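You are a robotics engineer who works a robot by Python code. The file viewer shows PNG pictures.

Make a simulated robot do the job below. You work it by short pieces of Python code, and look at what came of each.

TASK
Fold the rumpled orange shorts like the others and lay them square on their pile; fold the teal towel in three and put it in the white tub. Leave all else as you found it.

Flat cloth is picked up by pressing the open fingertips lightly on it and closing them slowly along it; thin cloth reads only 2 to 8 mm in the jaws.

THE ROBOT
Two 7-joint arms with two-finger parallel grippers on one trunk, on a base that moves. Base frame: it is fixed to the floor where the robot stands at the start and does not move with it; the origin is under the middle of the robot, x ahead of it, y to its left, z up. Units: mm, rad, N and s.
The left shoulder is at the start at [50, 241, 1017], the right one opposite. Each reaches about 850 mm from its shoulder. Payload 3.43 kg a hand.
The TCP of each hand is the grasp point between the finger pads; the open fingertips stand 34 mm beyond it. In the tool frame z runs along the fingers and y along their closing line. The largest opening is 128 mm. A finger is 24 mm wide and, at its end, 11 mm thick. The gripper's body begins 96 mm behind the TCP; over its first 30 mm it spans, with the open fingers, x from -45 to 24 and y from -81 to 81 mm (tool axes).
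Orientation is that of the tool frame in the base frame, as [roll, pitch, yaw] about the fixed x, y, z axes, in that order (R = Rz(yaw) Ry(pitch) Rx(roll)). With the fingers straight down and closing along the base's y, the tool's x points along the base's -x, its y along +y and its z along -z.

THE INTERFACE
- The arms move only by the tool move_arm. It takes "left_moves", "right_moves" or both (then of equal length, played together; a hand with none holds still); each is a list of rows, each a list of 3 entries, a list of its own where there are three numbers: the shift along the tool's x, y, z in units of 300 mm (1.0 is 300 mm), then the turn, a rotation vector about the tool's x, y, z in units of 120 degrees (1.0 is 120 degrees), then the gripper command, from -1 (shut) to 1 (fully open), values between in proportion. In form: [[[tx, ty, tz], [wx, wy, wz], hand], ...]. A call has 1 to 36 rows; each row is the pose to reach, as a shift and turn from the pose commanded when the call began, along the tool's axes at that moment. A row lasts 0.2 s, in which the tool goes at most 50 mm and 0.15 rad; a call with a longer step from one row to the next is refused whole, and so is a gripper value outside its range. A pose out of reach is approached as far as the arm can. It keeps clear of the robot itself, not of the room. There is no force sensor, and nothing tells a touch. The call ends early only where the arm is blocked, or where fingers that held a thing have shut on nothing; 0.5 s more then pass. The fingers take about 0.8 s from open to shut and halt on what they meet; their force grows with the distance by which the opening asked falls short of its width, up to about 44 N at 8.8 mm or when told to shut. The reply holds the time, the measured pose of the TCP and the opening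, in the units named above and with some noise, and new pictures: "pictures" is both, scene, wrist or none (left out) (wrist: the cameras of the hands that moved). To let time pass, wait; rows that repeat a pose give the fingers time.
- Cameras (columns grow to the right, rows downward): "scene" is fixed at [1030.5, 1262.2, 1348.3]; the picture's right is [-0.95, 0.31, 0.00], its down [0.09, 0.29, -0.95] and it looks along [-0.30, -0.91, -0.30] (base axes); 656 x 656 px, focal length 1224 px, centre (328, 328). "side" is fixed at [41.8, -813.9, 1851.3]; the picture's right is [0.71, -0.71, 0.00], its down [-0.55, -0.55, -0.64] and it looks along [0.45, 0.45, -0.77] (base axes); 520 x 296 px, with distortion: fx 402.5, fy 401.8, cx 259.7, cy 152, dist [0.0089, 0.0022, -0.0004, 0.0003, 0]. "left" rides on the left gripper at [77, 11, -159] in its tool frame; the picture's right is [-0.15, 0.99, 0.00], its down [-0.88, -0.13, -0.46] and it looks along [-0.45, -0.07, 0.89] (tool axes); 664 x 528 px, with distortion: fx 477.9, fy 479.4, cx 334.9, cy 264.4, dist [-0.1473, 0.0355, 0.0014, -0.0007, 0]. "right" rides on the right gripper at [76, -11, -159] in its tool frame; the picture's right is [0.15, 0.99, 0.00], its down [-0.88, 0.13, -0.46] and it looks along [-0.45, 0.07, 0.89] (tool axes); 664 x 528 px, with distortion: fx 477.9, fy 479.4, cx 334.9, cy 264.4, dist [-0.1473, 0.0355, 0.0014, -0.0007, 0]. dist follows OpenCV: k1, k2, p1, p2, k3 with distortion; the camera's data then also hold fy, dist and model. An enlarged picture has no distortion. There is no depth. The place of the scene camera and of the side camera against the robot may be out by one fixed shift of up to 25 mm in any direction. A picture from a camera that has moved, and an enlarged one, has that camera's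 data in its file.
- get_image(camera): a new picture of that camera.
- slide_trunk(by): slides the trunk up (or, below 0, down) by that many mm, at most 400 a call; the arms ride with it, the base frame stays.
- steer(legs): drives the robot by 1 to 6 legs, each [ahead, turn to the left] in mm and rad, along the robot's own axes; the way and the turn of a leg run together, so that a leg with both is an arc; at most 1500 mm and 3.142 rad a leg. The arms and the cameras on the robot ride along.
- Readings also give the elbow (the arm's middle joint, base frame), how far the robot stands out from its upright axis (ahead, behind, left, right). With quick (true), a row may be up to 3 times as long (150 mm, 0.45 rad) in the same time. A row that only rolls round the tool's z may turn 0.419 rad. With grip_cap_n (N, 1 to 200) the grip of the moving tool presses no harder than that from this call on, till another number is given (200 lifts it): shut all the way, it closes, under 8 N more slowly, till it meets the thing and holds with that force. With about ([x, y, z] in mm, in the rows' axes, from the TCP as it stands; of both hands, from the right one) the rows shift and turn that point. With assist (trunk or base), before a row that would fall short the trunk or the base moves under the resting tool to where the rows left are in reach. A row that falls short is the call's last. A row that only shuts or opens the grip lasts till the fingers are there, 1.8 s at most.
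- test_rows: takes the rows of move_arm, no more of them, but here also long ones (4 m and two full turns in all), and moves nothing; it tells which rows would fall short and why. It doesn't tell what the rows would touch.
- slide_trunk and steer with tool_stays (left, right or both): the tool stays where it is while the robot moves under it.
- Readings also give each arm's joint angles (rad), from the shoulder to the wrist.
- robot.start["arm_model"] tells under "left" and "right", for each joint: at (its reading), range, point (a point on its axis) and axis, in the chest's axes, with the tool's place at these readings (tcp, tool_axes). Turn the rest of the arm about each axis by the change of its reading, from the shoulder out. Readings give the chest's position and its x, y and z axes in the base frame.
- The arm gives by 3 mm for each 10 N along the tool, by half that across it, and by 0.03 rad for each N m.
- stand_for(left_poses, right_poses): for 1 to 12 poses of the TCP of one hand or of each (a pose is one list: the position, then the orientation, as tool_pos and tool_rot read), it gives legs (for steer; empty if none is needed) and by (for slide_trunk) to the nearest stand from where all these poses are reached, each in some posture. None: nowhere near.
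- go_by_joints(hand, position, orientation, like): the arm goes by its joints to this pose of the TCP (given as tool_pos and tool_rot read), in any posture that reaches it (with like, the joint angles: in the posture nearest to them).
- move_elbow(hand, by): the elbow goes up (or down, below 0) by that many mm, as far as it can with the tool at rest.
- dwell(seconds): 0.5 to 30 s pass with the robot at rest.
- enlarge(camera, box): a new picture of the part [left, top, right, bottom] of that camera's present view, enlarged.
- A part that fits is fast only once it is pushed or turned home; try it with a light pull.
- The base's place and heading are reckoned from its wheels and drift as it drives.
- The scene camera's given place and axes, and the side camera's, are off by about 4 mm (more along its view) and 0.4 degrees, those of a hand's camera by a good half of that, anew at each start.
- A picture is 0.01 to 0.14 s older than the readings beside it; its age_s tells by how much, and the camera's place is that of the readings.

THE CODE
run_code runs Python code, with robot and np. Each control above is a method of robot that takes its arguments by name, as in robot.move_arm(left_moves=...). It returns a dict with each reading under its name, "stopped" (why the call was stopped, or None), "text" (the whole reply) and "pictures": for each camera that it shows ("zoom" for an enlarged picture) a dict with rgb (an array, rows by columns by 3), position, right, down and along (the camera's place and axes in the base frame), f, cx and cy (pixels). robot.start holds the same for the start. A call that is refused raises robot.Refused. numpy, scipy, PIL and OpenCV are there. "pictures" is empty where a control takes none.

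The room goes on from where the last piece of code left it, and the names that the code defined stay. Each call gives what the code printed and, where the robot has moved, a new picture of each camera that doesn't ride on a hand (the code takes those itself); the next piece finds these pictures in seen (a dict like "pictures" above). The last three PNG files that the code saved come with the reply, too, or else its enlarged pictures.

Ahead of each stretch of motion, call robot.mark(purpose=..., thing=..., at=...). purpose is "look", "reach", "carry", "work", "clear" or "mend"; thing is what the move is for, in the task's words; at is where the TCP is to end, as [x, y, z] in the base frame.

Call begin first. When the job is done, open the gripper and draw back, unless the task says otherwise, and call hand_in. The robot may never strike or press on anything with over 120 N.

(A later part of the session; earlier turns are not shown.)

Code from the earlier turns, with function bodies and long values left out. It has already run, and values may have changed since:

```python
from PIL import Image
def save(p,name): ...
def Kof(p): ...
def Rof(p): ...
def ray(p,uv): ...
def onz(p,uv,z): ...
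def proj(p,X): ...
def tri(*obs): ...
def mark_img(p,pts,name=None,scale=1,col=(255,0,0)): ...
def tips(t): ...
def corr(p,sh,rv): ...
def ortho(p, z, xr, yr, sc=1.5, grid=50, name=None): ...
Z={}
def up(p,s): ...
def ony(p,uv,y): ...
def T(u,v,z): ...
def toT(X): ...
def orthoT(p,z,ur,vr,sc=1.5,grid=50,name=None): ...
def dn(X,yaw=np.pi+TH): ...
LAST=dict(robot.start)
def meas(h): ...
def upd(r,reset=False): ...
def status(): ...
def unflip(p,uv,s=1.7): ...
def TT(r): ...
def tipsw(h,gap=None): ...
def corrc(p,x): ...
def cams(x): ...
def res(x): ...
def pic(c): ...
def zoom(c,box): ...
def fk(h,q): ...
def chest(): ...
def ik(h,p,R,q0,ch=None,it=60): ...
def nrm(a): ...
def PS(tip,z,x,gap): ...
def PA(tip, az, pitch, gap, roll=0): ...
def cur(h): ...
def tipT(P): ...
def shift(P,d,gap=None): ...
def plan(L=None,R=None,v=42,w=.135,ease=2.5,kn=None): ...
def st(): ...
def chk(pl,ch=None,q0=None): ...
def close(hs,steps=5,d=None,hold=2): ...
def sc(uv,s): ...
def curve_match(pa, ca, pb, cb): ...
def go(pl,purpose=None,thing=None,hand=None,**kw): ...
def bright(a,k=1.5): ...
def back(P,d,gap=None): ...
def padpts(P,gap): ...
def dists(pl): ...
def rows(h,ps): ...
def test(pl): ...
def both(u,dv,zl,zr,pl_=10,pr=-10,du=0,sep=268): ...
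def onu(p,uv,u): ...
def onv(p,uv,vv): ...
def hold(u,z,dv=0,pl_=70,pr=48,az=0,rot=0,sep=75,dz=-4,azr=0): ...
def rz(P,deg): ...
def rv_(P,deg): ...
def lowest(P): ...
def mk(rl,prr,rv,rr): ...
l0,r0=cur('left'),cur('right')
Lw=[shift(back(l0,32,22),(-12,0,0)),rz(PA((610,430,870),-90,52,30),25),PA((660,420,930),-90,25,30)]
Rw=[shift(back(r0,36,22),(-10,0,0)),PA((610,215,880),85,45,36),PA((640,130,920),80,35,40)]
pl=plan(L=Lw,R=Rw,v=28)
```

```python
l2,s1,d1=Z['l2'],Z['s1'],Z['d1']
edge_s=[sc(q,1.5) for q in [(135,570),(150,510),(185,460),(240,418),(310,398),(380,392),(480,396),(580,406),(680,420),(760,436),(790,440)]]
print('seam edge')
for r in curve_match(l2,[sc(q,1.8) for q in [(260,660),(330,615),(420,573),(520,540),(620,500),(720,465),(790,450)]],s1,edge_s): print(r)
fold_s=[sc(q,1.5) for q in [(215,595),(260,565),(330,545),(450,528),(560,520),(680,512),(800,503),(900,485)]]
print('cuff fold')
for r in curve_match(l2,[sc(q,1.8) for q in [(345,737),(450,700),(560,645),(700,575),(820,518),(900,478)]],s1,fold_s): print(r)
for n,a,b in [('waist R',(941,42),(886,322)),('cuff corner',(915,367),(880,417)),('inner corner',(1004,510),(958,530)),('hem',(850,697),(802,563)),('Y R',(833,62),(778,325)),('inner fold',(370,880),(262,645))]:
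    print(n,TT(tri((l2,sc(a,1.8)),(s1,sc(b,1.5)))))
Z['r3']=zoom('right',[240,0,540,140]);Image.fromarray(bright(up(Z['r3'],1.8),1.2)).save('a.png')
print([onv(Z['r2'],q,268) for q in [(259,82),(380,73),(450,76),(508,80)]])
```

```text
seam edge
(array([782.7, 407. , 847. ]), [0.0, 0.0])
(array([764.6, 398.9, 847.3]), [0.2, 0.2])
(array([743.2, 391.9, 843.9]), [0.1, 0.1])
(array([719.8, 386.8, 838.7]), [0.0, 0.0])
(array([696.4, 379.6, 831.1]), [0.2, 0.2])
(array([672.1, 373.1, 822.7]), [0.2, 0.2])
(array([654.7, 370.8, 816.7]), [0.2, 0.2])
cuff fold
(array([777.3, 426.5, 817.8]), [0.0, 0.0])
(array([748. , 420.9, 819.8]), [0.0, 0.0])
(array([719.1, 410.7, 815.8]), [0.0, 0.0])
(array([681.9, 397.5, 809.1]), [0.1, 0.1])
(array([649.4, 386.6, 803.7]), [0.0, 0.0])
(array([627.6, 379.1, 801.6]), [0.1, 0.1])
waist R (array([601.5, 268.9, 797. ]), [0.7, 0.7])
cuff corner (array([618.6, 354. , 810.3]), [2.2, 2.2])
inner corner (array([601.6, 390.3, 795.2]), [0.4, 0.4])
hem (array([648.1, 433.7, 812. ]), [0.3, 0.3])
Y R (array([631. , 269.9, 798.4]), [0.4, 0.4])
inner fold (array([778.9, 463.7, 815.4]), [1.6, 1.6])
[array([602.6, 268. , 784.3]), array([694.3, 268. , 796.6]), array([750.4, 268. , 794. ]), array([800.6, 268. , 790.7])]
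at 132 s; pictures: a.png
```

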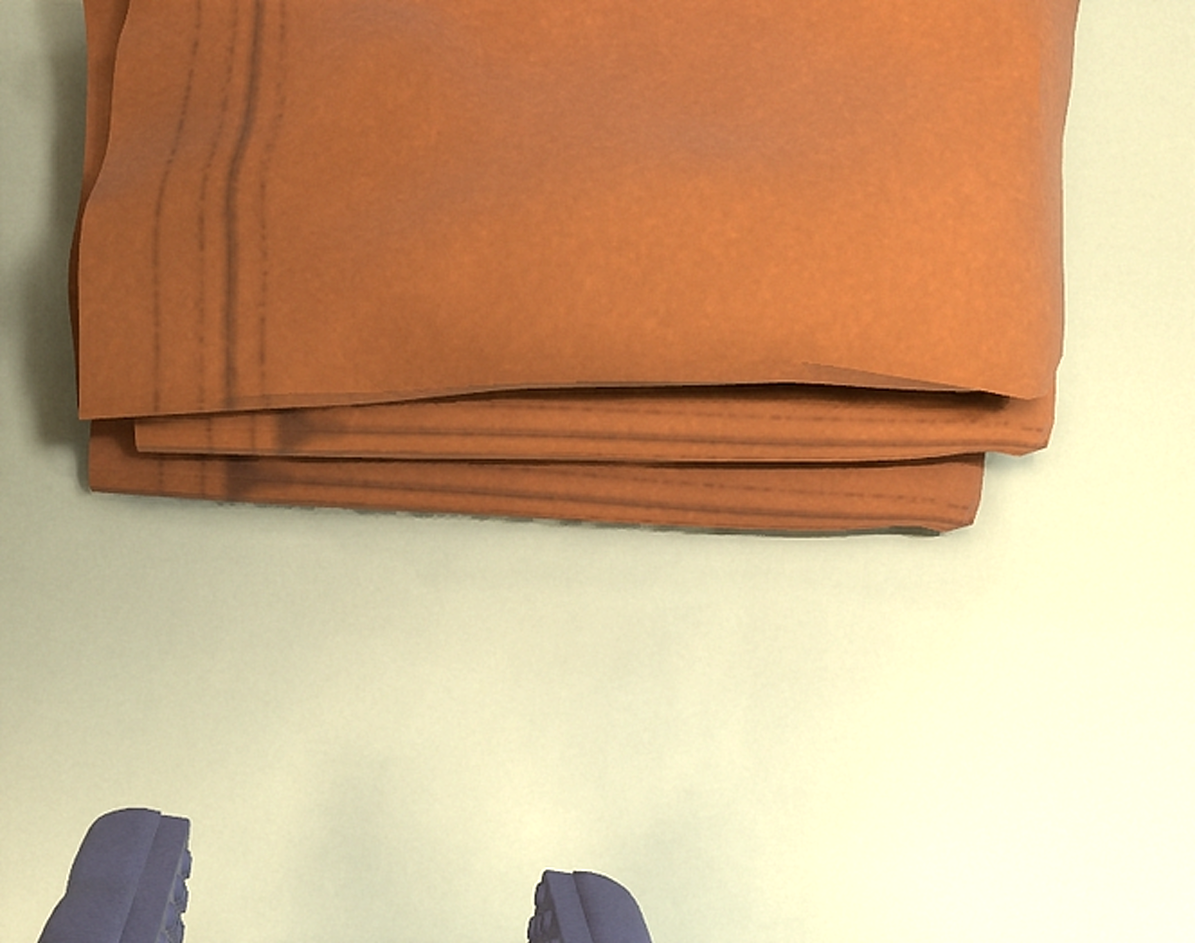

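```python
Lw=[PA((685,356,885),-74,0,100,6),PA((685,352,850),-73,-3,100,6),PA((685,352,802),-73,-3,100,6)]
Rw=[PA((712,268,865),90,56,50),PA((724,296,835),90,60,50),PA((725,298,807),90,60,50)]
pl=plan(L=Lw,R=Rw,v=24,ease=3);chk(pl)
if test(pl):
    go(pl,'reach','rumpled orange shorts',hand='left');st()
    Z['s1']=zoom('scene',[130,420,390,640]);Image.fromarray(bright(up(Z['s1'],1.5),1.1)).save('b.png');save(pic('left'),'l.png');save(pic('right'),'r.png')
```

```text
left worst (0.1, 0.0) margin 0.38 end q [ 1.26  1.13 -1.54  2.07 -1.93  1.43 -0.3 ]
right worst (0.1, 0.0) margin 0.39 end q [ 0.83  0.06 -1.24  1.25 -1.64  0.69 -0.86]
{'left': 13, 'right': 13} every row is in reach
left tip [684.8 351.  803.2] z [ 0.09  0.08 -0.99] x [ 0.3  -0.95 -0.05] gap 98.4 j [1.307, 1.126, -1.599, 2.077, -1.92, 1.412, -0.281] err [-0.2 -1.   1.2] 0.005 elbow [ 479.5  562.4 1128. ]
right tip [725.8 297.  808.2] z [ 0.    0.86 -0.5 ] x [-0.01  0.5   0.86] gap 49.6 j [0.831, 0.063, -1.237, 1.248, -1.641, 0.693, -0.859] err [ 0.7 -1.   1.3] 0.007 elbow [ 568.2 -191.9  964. ]
t 135.7 base [284.9, -1.5, -0.18] chest [ 283.7   48.9 1168.2]
at 136 s; pictures: scene, side, b.png, l.png, r.png
```

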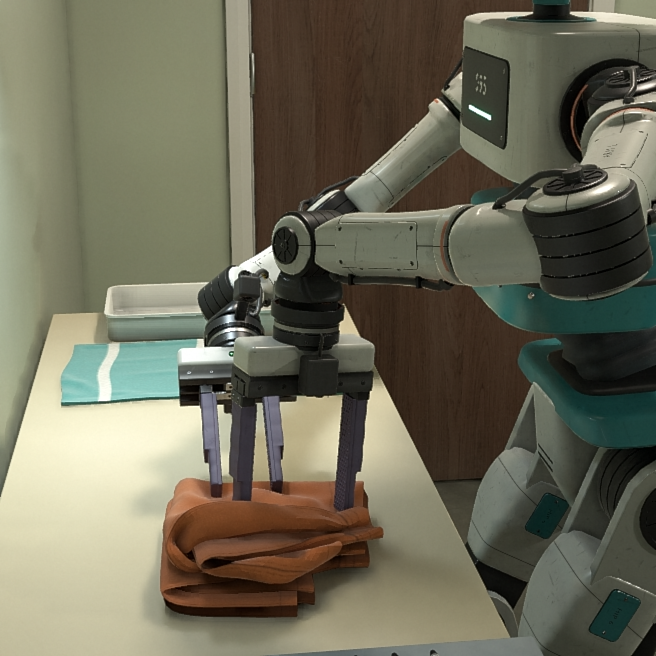

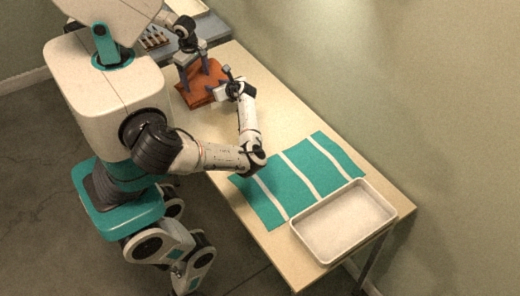

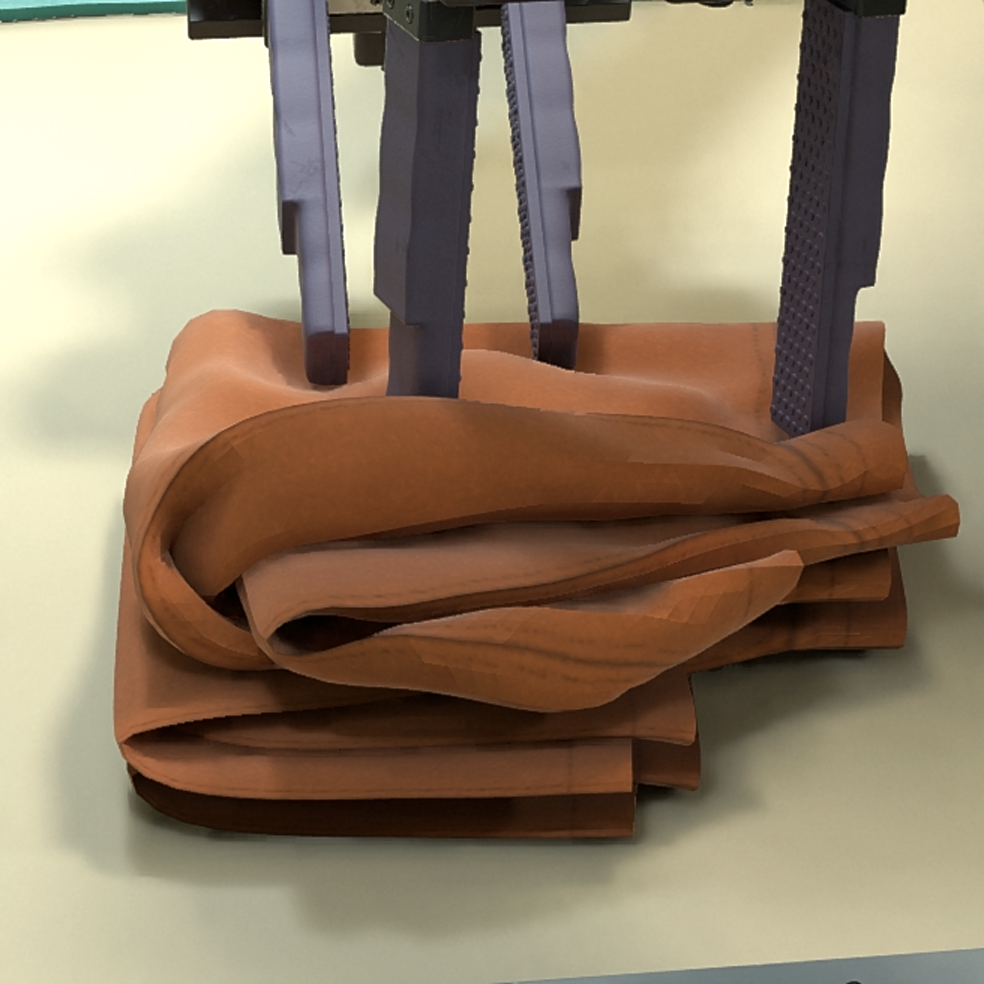

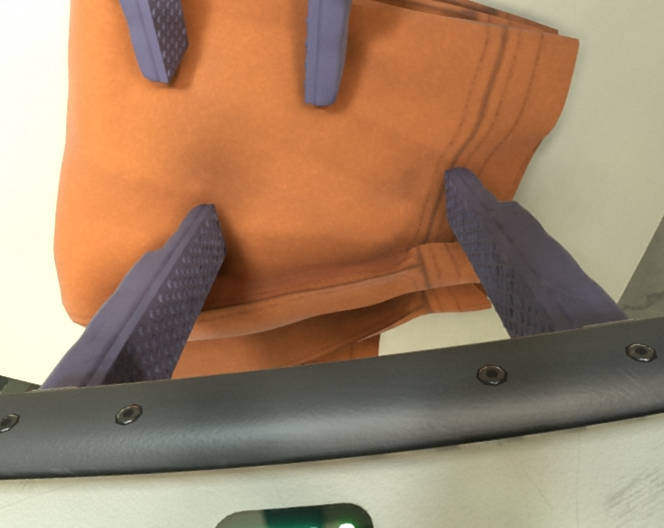

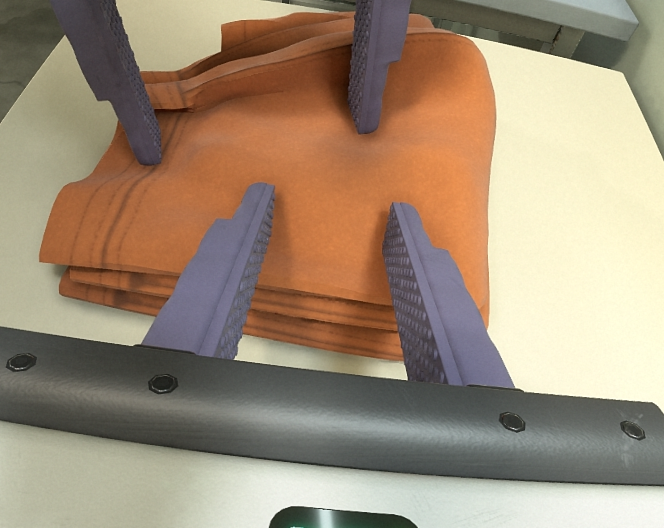

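```python
r0=shift(cur('right'),(0,0,-3.5))
Lw=[PA((685,355,802),-73,-3,100,6),PA((682,392,802),-70,-3,100,6),PA((679,428,804),-67,-2,100,6),PA((678,448,828),-67,0,100,5),PA((678,452,870),-70,5,100,3)]
pl=plan(L=Lw,v=13,ease=2);pl['right']=[r0]*len(pl['left'])
if test(pl):
    go(pl,'work','rumpled orange shorts',hand='left');st()
    Z['s1']=zoom('scene',[130,420,390,640]);Image.fromarray(bright(up(Z['s1'],1.5),1.1)).save('b.png');save(pic('left'),'l.png');save(pic('right'),'r.png')
```

```text
{'left': 13, 'right': 13} every row is in reach
left tip [677.7 451.5 870.5] z [ 0.09 -0.07 -0.99] x [ 0.34 -0.94  0.09] gap 98.4 j [1.367, 1.471, -1.45, 1.977, -1.606, 1.395, -0.716] err [-0.5 -0.5  0.5] 0.006 elbow [ 383.9  596.9 1160. ]
right tip [725.8 297.7 807.4] z [ 0.    0.87 -0.5 ] x [-0.01  0.5   0.87] gap 49.8 j [0.827, 0.059, -1.236, 1.243, -1.634, 0.689, -0.869] err [ 0.7 -0.4  3.8] 0.007 elbow [ 567.1 -191.1  963. ]
t 138.8 base [284.9, -1.5, -0.18] chest [ 283.6   48.9 1168.2]
at 139 s; pictures: scene, side, b.png, l.png, r.png
```

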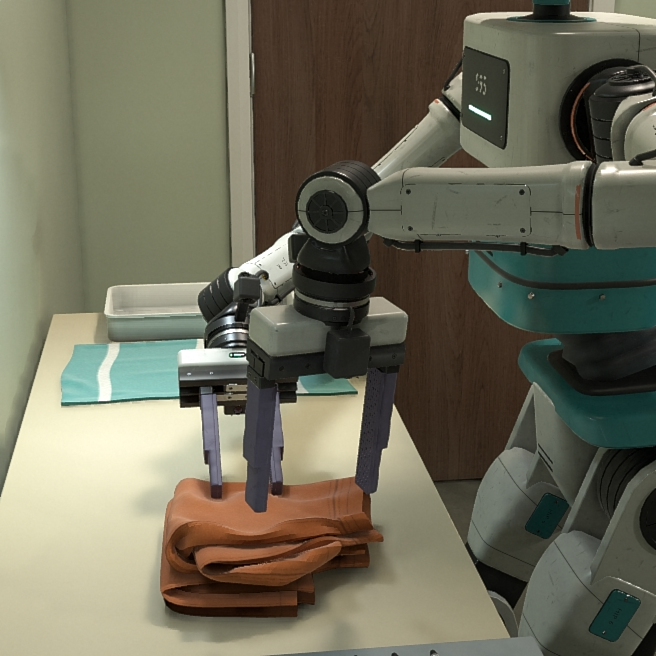

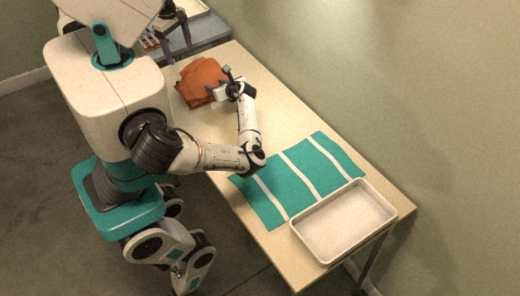

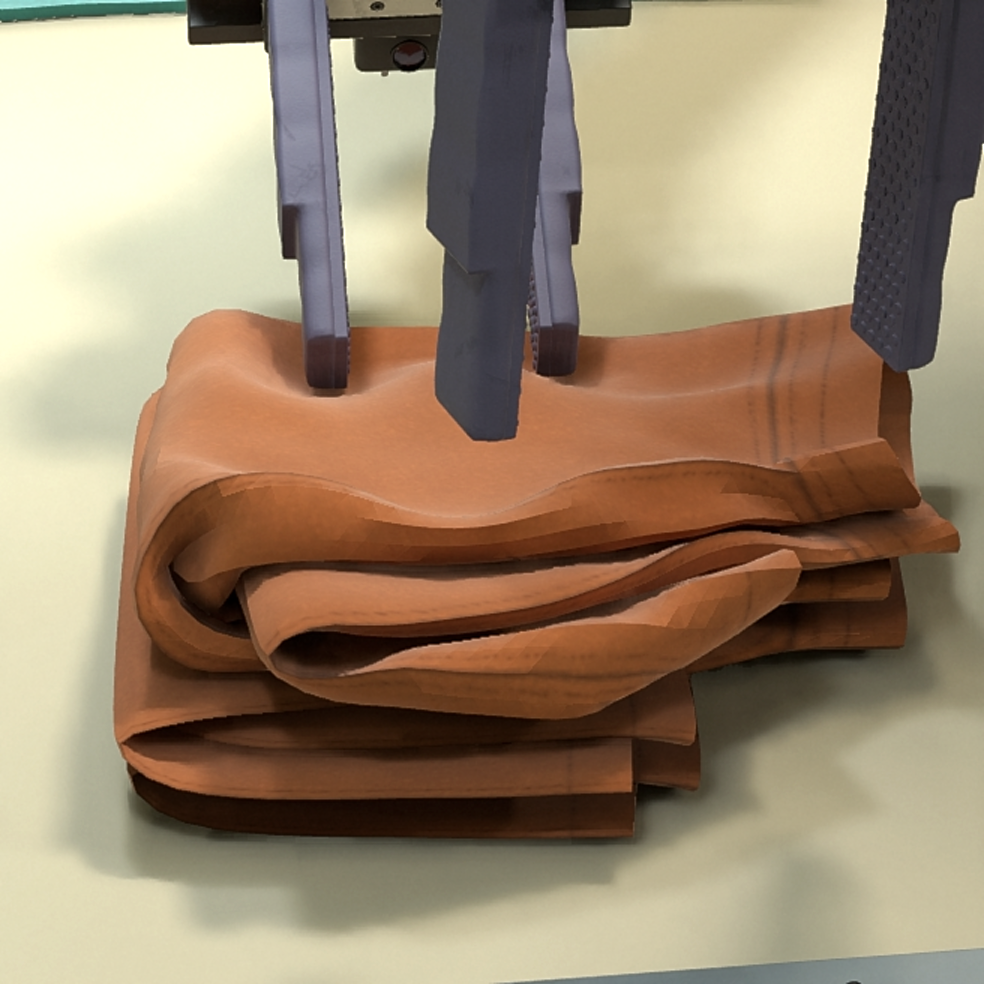

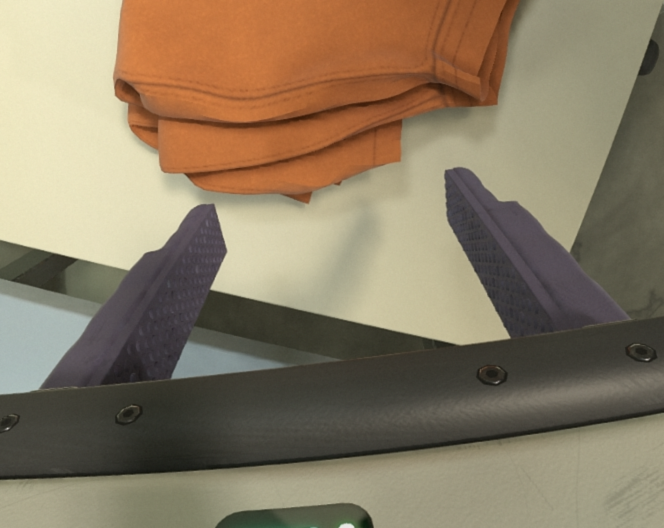

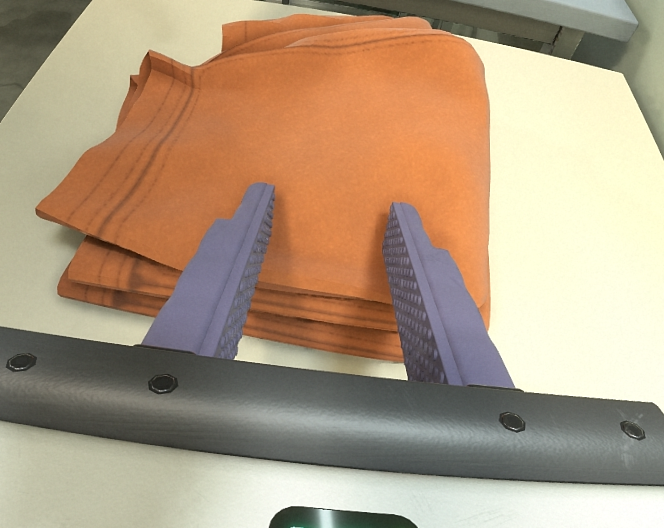

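```python
pl=plan(R=[PA((725,292,835),90,58,50),PA((725,270,890),90,45,50)],v=25)
if test(pl):
    go(pl,'clear','rumpled orange shorts');st()
    Z['s1']=zoom('scene',[130,420,390,640]);Image.fromarray(bright(up(Z['s1'],1.5),1.1)).save('b.png');Z['r1']=pic('right');Z['l1']=zoom('left',[90,0,530,220])
    Image.fromarray(up(Z['l1'],1.8)).save('l.png');save(Z['r1'],'r.png')
```

```text
{'right': 6} every row is in reach
left tip [677.6 451.3 869.6] z [ 0.09 -0.07 -0.99] x [ 0.34 -0.94  0.09] gap 98.4 j [1.365, 1.471, -1.452, 1.979, -1.607, 1.395, -0.714] err [-0.6 -0.6 -0.4] 0.006 elbow [ 383.9  596.9 1160. ]
right tip [725.7 268.8 889.5] z [ 0.    0.71 -0.71] x [0.   0.71 0.71] gap 49.8 j [1.131, 0.089, -1.292, 1.452, -1.785, 0.99, -0.363] err [ 0.5 -1.2 -0.4] 0.004 elbow [ 617.5 -200.3 1041. ]
t 140.7 base [284.9, -1.5, -0.18] chest [ 284.1   49.2 1168.2]
at 141 s; pictures: scene, side, b.png, l.png, r.png
```

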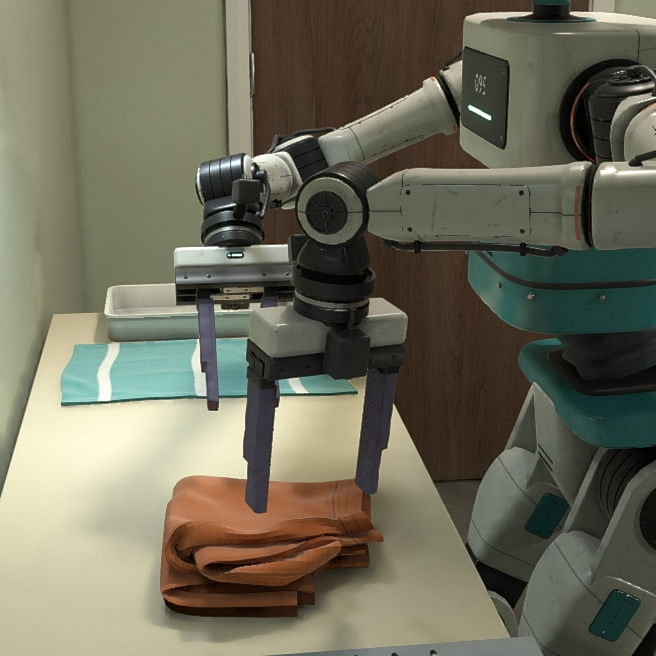

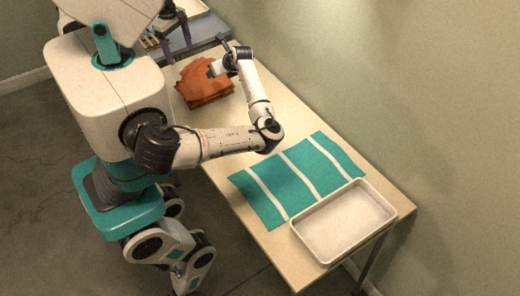

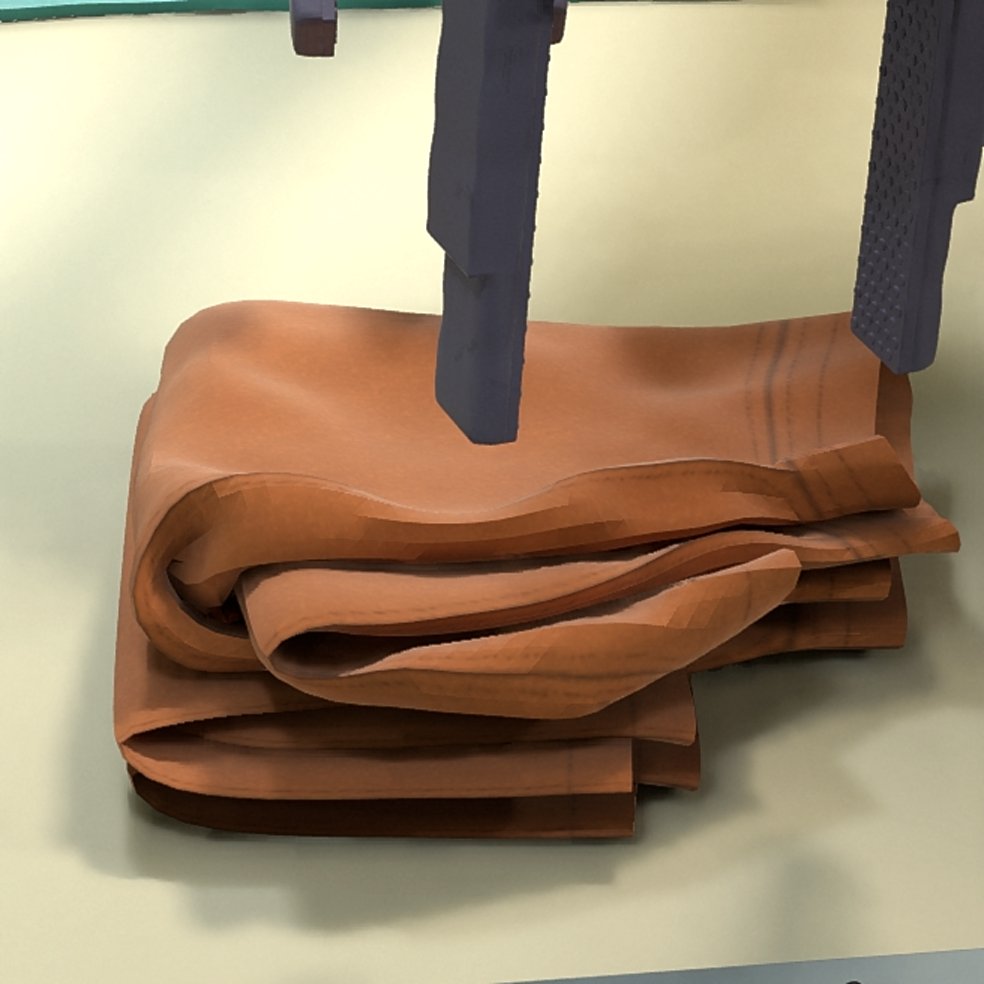

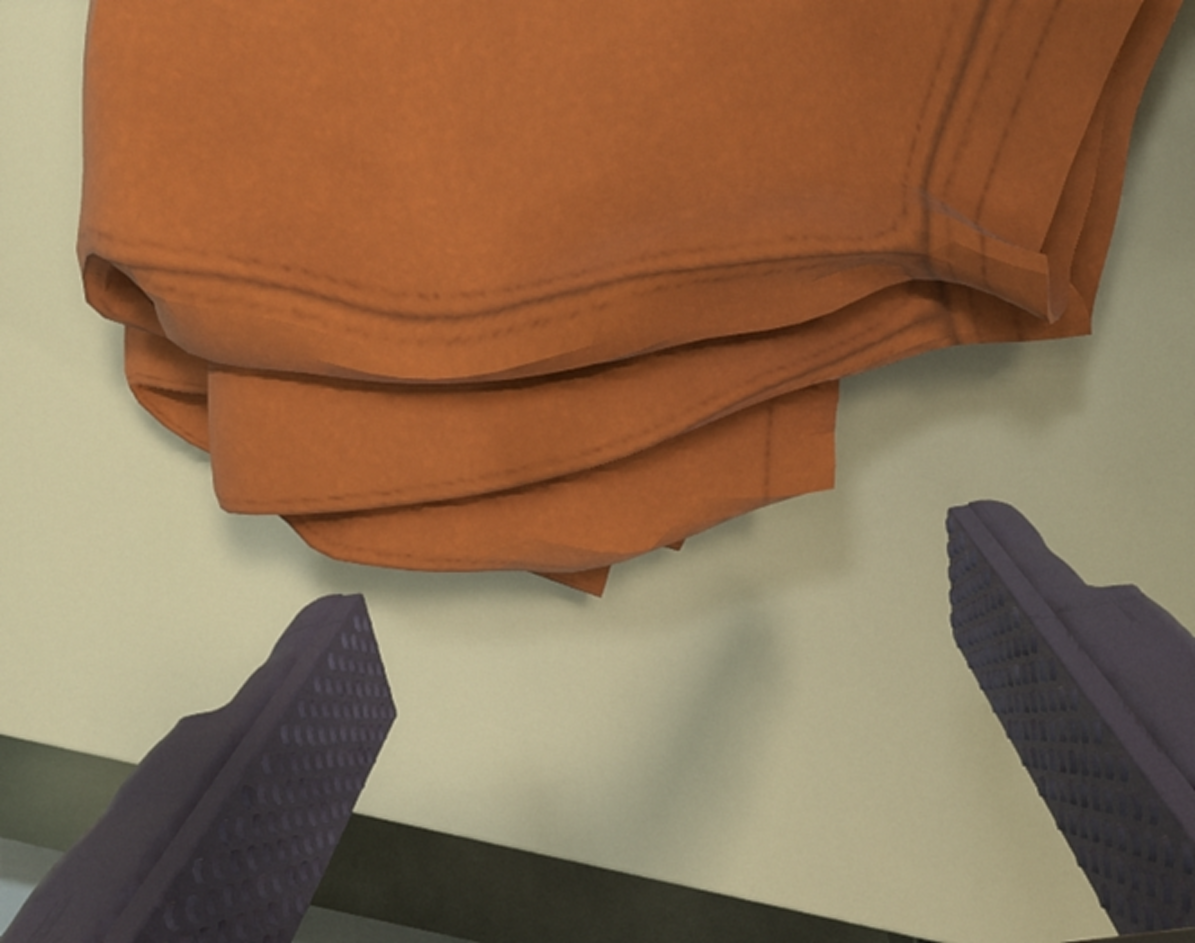

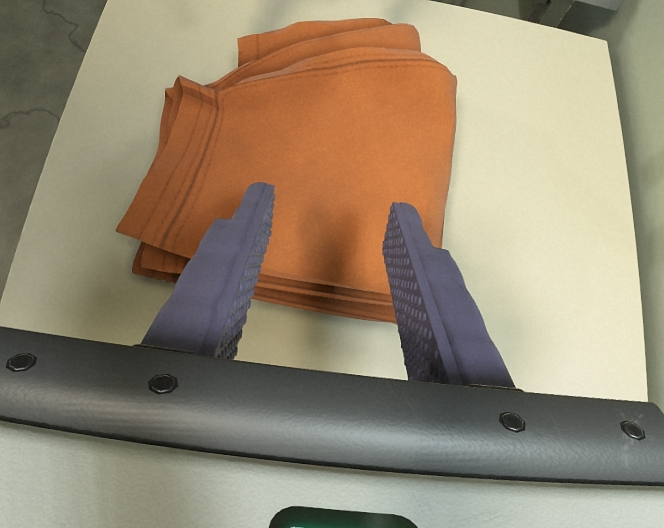

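```python
Lw=[PA((728,390,866),-78,0,96,2),PA((732,386,830),-78,0,96,2),PA((731,392,808),-78,0,96,2),PA((729,399,800),-78,0,96,2)]
Rw=[PA((690,120,900),90,25,50),PA((640,-60,900),95,10,46)]
pl=plan(L=Lw,v=16,ease=2);p2=plan(R=Rw,v=40)
n=max(len(pl['left']),len(p2['right']));pl={'left':pl['left']+[pl['left'][-1]]*(n-len(pl['left'])),'right':p2['right']+[p2['right'][-1]]*(n-len(p2['right']))}
if test(pl):
    go(pl,'work','rumpled orange shorts',hand='left');st()
    go(plan(L=[PA((729,401,840),-78,0,90,1),PA((700,385,905),-85,10,60,0)],v=25),'clear','rumpled orange shorts');st()
    Z['s1']=zoom('scene',[130,420,390,640]);Image.fromarray(bright(up(Z['s1'],1.5),1.1)).save('b.png');Z['l1']=pic('left');save(Z['l1'],'l.png')
    Z['d1']=zoom('side',[160,40,270,125]);Image.fromarray(bright(up(Z['d1'],2.2),1.1)).save('a.png')
```

```text
{'left': 11, 'right': 11} every row is in reach
left tip [729.8 397.7 801.4] z [ 0.04  0.   -1.  ] x [ 0.21 -0.98  0.  ] gap 95.4 j [1.316, 1.141, -1.559, 1.798, -1.754, 1.353, -0.681] err [ 0.6 -1.2  1.4] 0.008 elbow [ 476.2  563.8 1130. ]
right tip [640.1 -61.1 900.3] z [-0.02  0.17 -0.98] x [-0.09  0.98  0.17] gap 46.7 j [1.34, 0.77, -1.318, 2.166, -1.609, 1.573, -0.286] err [ 0.2 -1.1  0.3] 0.001 elbow [ 566.1 -393.5 1118. ]
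t 143.3 base [284.9, -1.5, -0.18] chest [ 283.8   48.8 1167.1]
left tip [700.3 384.7 905.1] z [ 0.02 -0.17 -0.98] x [ 0.09 -0.98  0.17] gap 59.7 j [1.436, 1.297, -1.4, 1.901, -1.463, 1.506, -0.883] err [ 0.  -0.3  0.1] 0.007 elbow [ 436.  584. 1157.]
right tip [640.3 -61.  900.4] z [-0.02  0.17 -0.99] x [-0.09  0.98  0.17] gap 46.7 j [1.34, 0.77, -1.318, 2.166, -1.607, 1.573, -0.284] err [ 0.3 -1.   0.4] 0.002 elbow [ 565.1 -393.7 1118. ]
t 145.7 base [284.9, -1.5, -0.18] chest [ 284.1   49.2 1167. ]
at 146 s; pictures: scene, side, b.png, l.png, a.png
```

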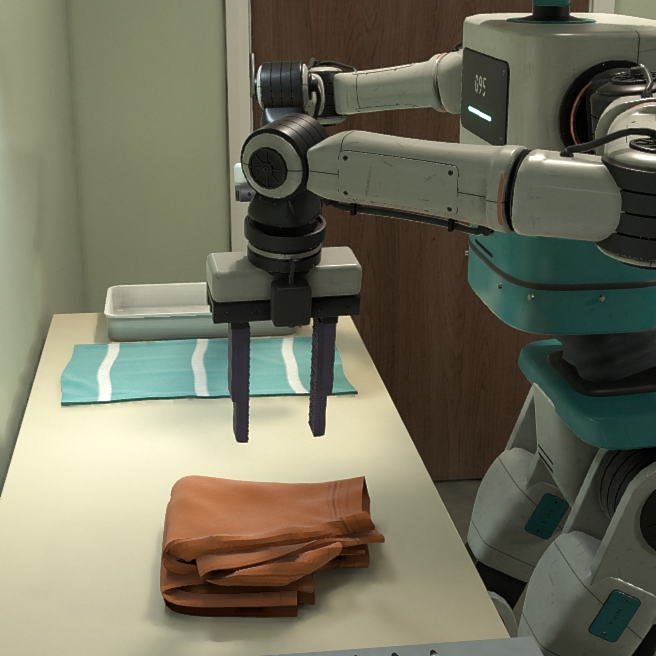

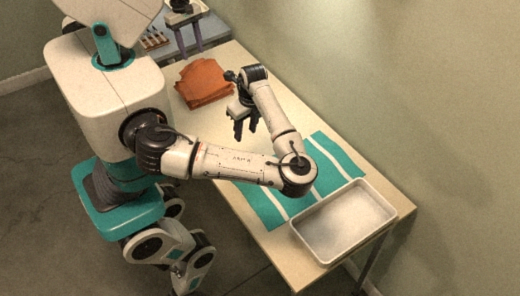

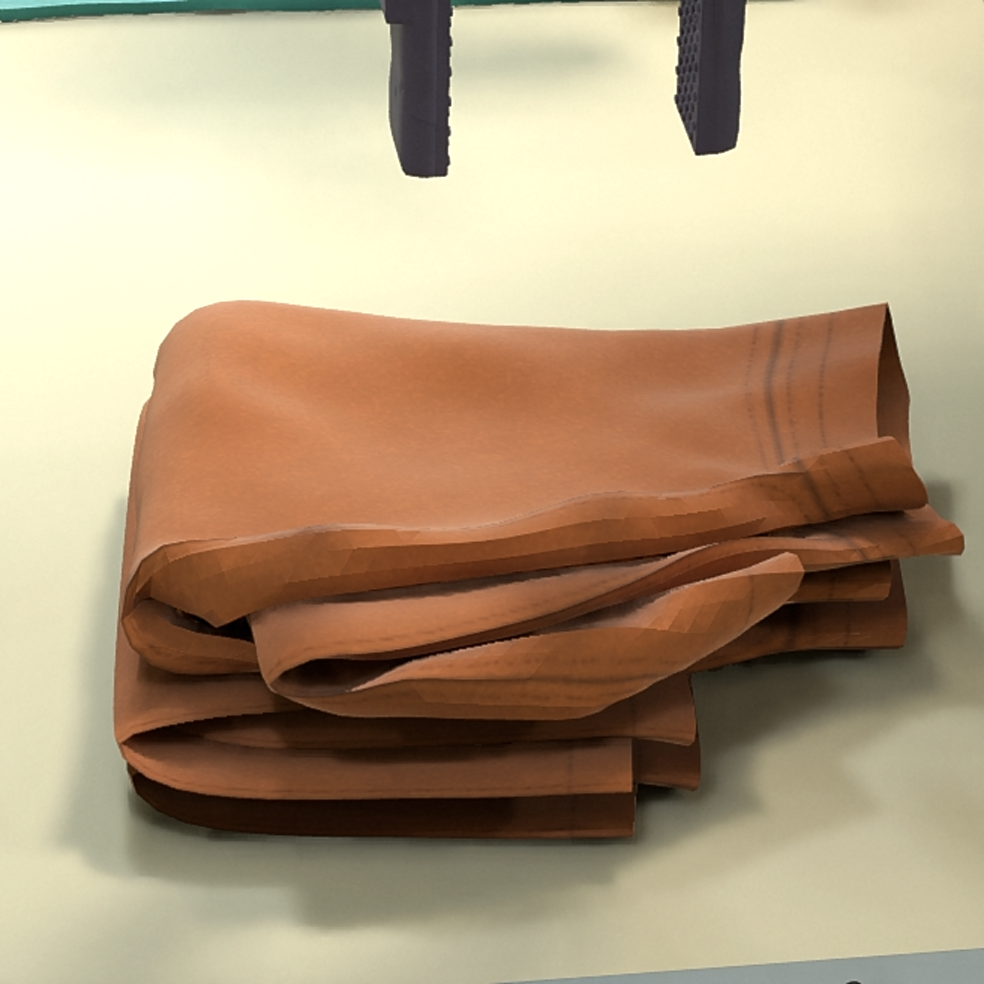

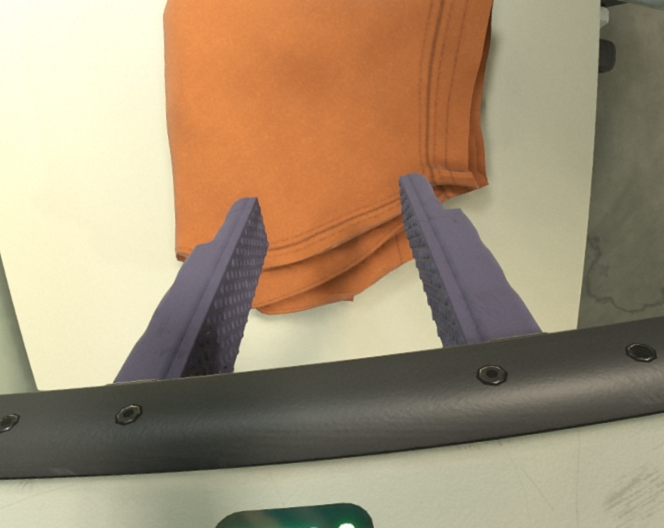

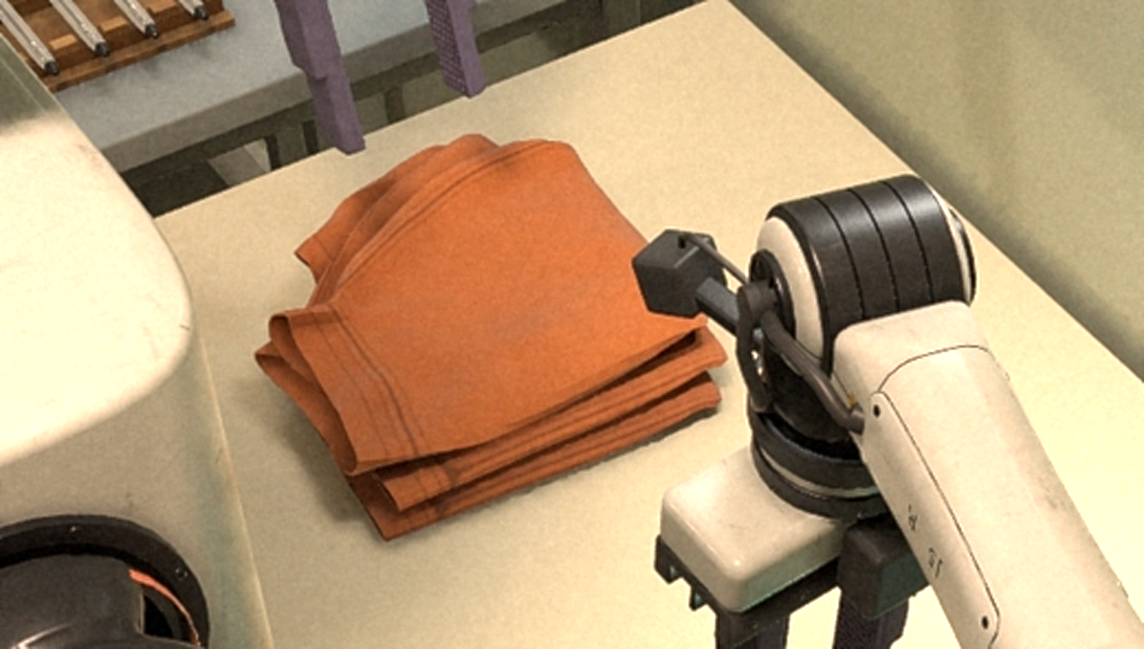

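```python
robot.mark(purpose='reach',thing='teal towel',at=[float(a) for a in T(620,-130,934)])
upd(robot.steer(legs=[[0,-0.2]]),True);print(LAST['stopped']);st()
Lw=[PA((660,90,890),-90,9,42,2),PA((563,-99,830),-90,8,38,4)]
Rw=[PA((585,-250,875),90,8,42,2),PA((561,-300,830),90,8,38,-4)]
pl=plan(L=Lw,R=Rw,v=42);chk(pl)
if test(pl):
    go(pl,'reach','teal towel');st()
    L1=pic('left');R1=pic('right')
    a=orthoT(L1,762.5,(500,720),(-230,-20),sc=3,grid=20);b=orthoT(R1,762.5,(500,720),(-380,-170),sc=3,grid=20);Image.fromarray(np.hstack([a,b])).save('a.png')
```

```text
None
left tip [758.3 296.8 905.2] z [-0.01 -0.18 -0.98] x [-0.11 -0.98  0.18] gap 59.7 j [1.433, 1.3, -1.398, 1.897, -1.456, 1.503, -0.892] err [0. 0. 0.] 0.0 elbow [ 536.9  543.3 1156. ]
right tip [ 611.5 -129.   900.4] z [ 0.02  0.17 -0.99] x [0.11 0.98 0.17] gap 46.7 j [1.34, 0.77, -1.318, 2.166, -1.607, 1.573, -0.284] err [0. 0. 0.] 0.0 elbow [ 472.9 -439.8 1118. ]
t 147.2 base [284.6, -0.5, -0.379] chest [ 284.1   49.  1167. ]
left worst (0, 0) margin 0.29 end q [ 1.35  0.04 -1.63  1.93 -1.93  1.49  0.53]
right worst (0.2, 0.0) margin 0.27 end q [ 1.13  1.38 -1.36  2.25 -1.71  1.31 -0.91]
{'left': 13, 'right': 13} every row is in reach
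left tip [562.6 -98.7 830.1] z [ 0.06 -0.14 -0.99] x [-0.   -0.99  0.14] gap 38.8 j [1.349, 0.042, -1.628, 1.925, -1.927, 1.497, 0.52] err [-0.3  0.4  0.1] 0.006 elbow [ 675.5  209.6 1097. ]
right tip [ 562.2 -300.7  830. ] z [ 0.07  0.14 -0.99] x [-0.    0.99  0.14] gap 37.8 j [1.108, 1.382, -1.333, 2.239, -1.703, 1.311, -0.918] err [ 1.2 -0.8  0. ] 0.002 elbow [ 296.9 -506.2 1136. ]
t 150.9 base [284.6, -0.5, -0.379] chest [ 284.3   49.2 1166.3]
at 151 s; pictures: scene, side, a.png
```

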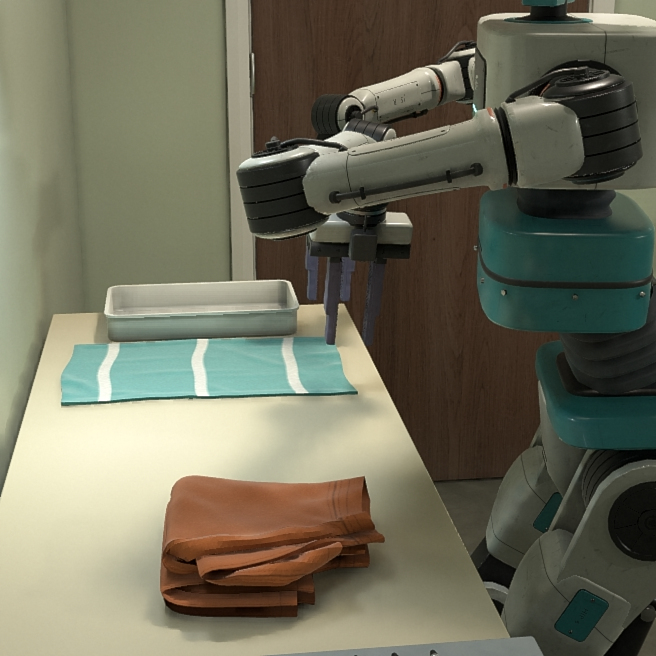

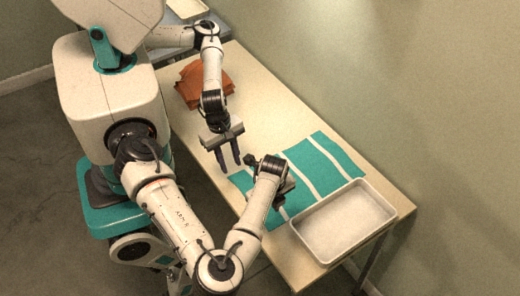

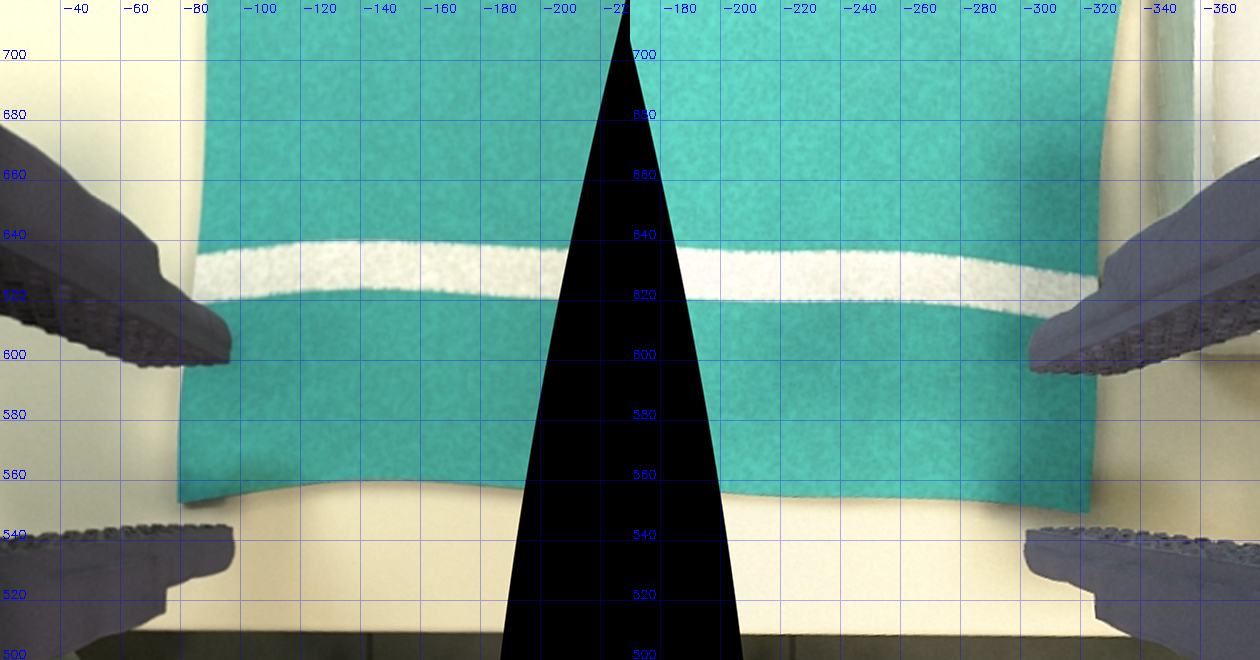

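```python
pl=plan(L=[PA((564,-98,785),-90,7,38,2),PA((564,-98,760),-90,7,38,2)],R=[PA((559.5,-304,785),90,7,38,-2),PA((559.5,-304,760),90,7,38,-2)],v=22)
if test(pl):
    go(pl,'reach','teal towel');st()
    sa=zoom('scene',[285,300,395,410])
    go(close(['left','right'],5,d=(3,0,0.5),hold=0));st()
    sb=zoom('scene',[285,300,395,410]);Image.fromarray(np.hstack([sa['rgb'],sb['rgb']])).save('a.png')
    Image.fromarray(np.hstack([zoom('left',[230,100,450,300])['rgb'],zoom('right',[230,100,450,300])['rgb']])).save('b.png')
```

```text
{'left': 5, 'right': 5} every row is in reach
left tip [563.6 -97.6 763. ] z [ 0.04 -0.13 -0.99] x [ 0.   -0.99  0.13] gap 38.8 j [1.243, 0.044, -1.738, 1.822, -2.026, 1.389, 0.464] err [-0.6  0.6  3. ] 0.007 elbow [ 665.7  212.9 1063. ]
right tip [ 560.5 -303.9  763.2] z [ 0.04  0.12 -0.99] x [0.   0.99 0.12] gap 37.8 j [0.984, 1.302, -1.41, 2.135, -1.847, 1.208, -0.92] err [0.9 0.1 3.2] 0.005 elbow [ 313.4 -502.2 1113. ]
t 152.2 base [284.6, -0.5, -0.38] chest [ 283.    50.  1166.7]
left tip [566.1 -98.2 763.8] z [ 0.04 -0.12 -0.99] x [-0.   -0.99  0.12] gap 8.7 j [1.246, 0.044, -1.733, 1.815, -2.016, 1.389, 0.45] err [-0.9 -0.2  3.3] 0.003 elbow [ 666.9  212.1 1064. ]
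right tip [ 564.7 -303.7  763.9] z [ 0.04  0.12 -0.99] x [-0.    0.99  0.12] gap 7.8 j [0.99, 1.292, -1.407, 2.129, -1.847, 1.215, -0.922] err [2.  0.4 3.4] 0.007 elbow [ 315.4 -501.9 1112. ]
t 163.8 base [284.6, -0.5, -0.379] chest [ 283.6   49.7 1166.3]
at 164 s; pictures: scene, side, a.png, b.png
```

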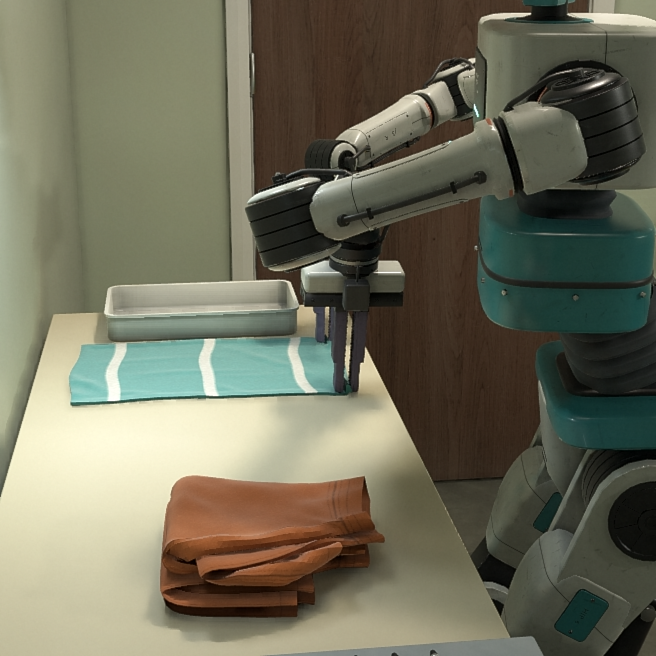

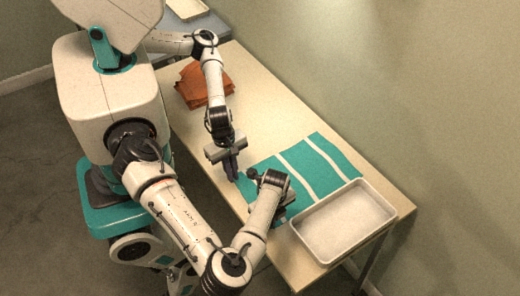

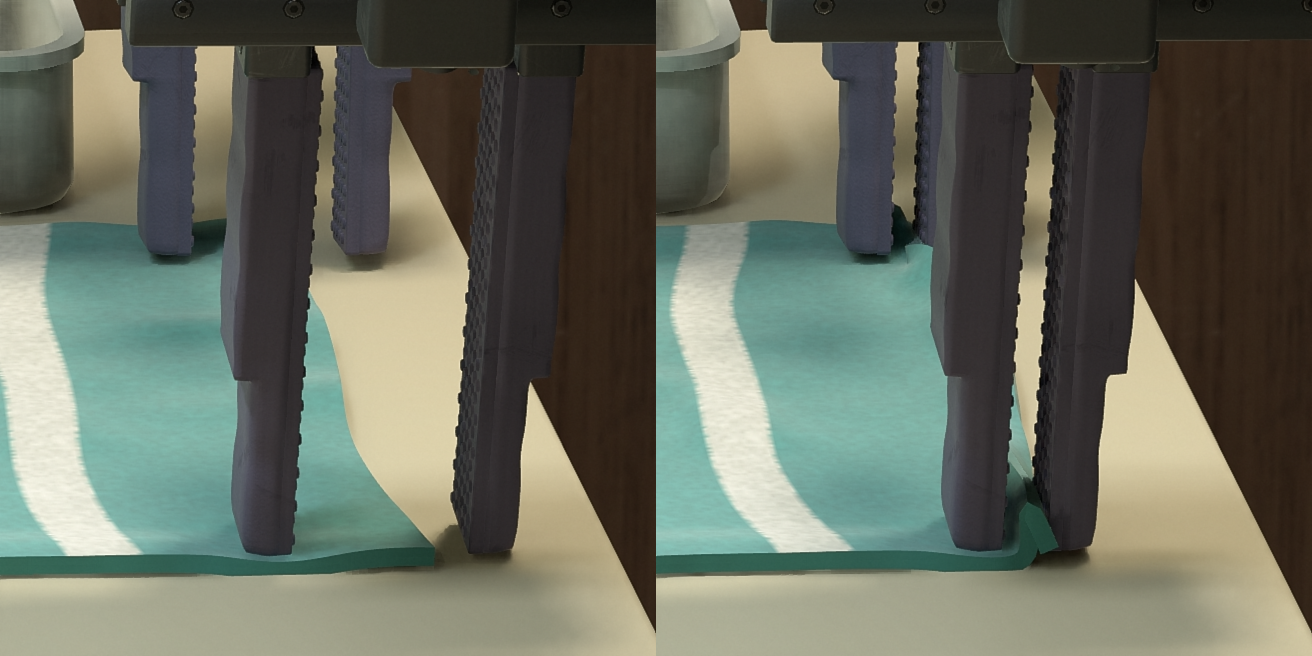

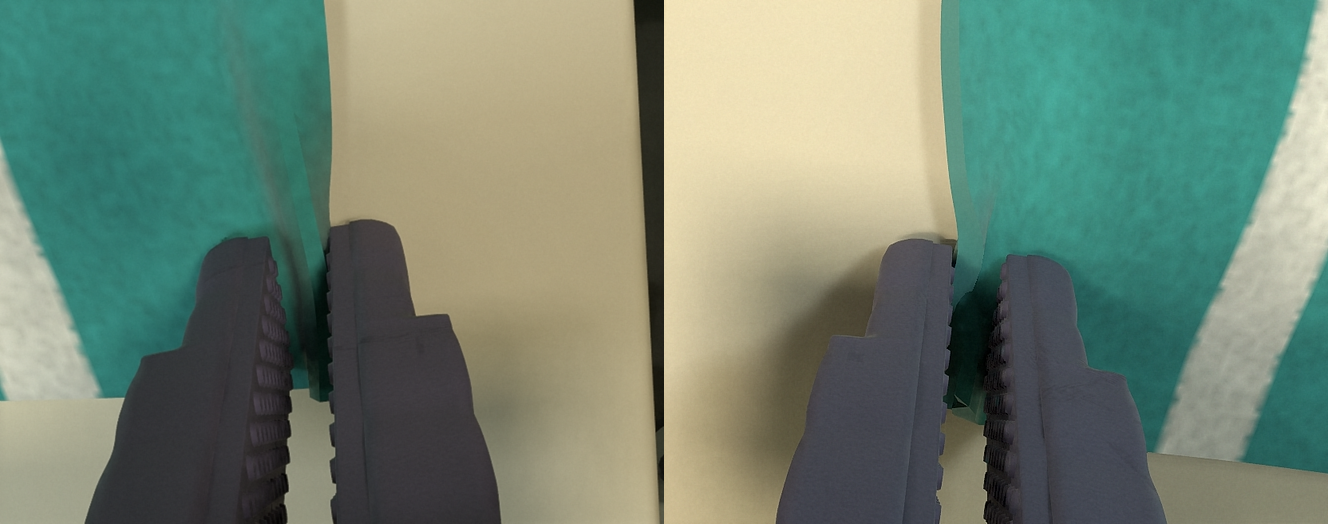

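```python
pl=plan(L=[PA((565,-98,810),-90,7,0,2),PA((562,-96,915),-90,8,0,2)],R=[PA((562,-304,810),90,7,0,-2),PA((559,-302,915),90,8,0,-2)],v=20,ease=2)
if test(pl):
    go(pl,'work','teal towel');st()
    Z['s1']=zoom('scene',[90,190,400,440]);Image.fromarray(up(Z['s1'],1.6)).save('a.png')
    orthoT(zoom('side',[200,100,400,260]),762.5,(500,1000),(-520,0),sc=2,grid=50,name='b.png')
```

```text
{'left': 9, 'right': 9} every row is in reach
left tip [561.5 -96.  915.3] z [ 0.03 -0.14 -0.99] x [-0.   -0.99  0.14] gap 4.2 j [1.475, 0.042, -1.445, 1.943, -1.712, 1.616, 0.508] err [-0.4 -0.1  0.4] 0.005 elbow [ 682.7  208.9 1139. ]
right tip [ 559.2 -302.2  915.7] z [ 0.04  0.14 -0.99] x [0.   0.99 0.14] gap 4.4 j [1.3, 1.382, -1.218, 2.248, -1.47, 1.553, -0.901] err [ 0.2 -0.2  0.7] 0.004 elbow [ 301.2 -507.5 1153. ]
t 166.1 base [284.6, -0.5, -0.379] chest [ 284.1   49.2 1167. ]
at 166 s; pictures: scene, side, a.png, b.png
```

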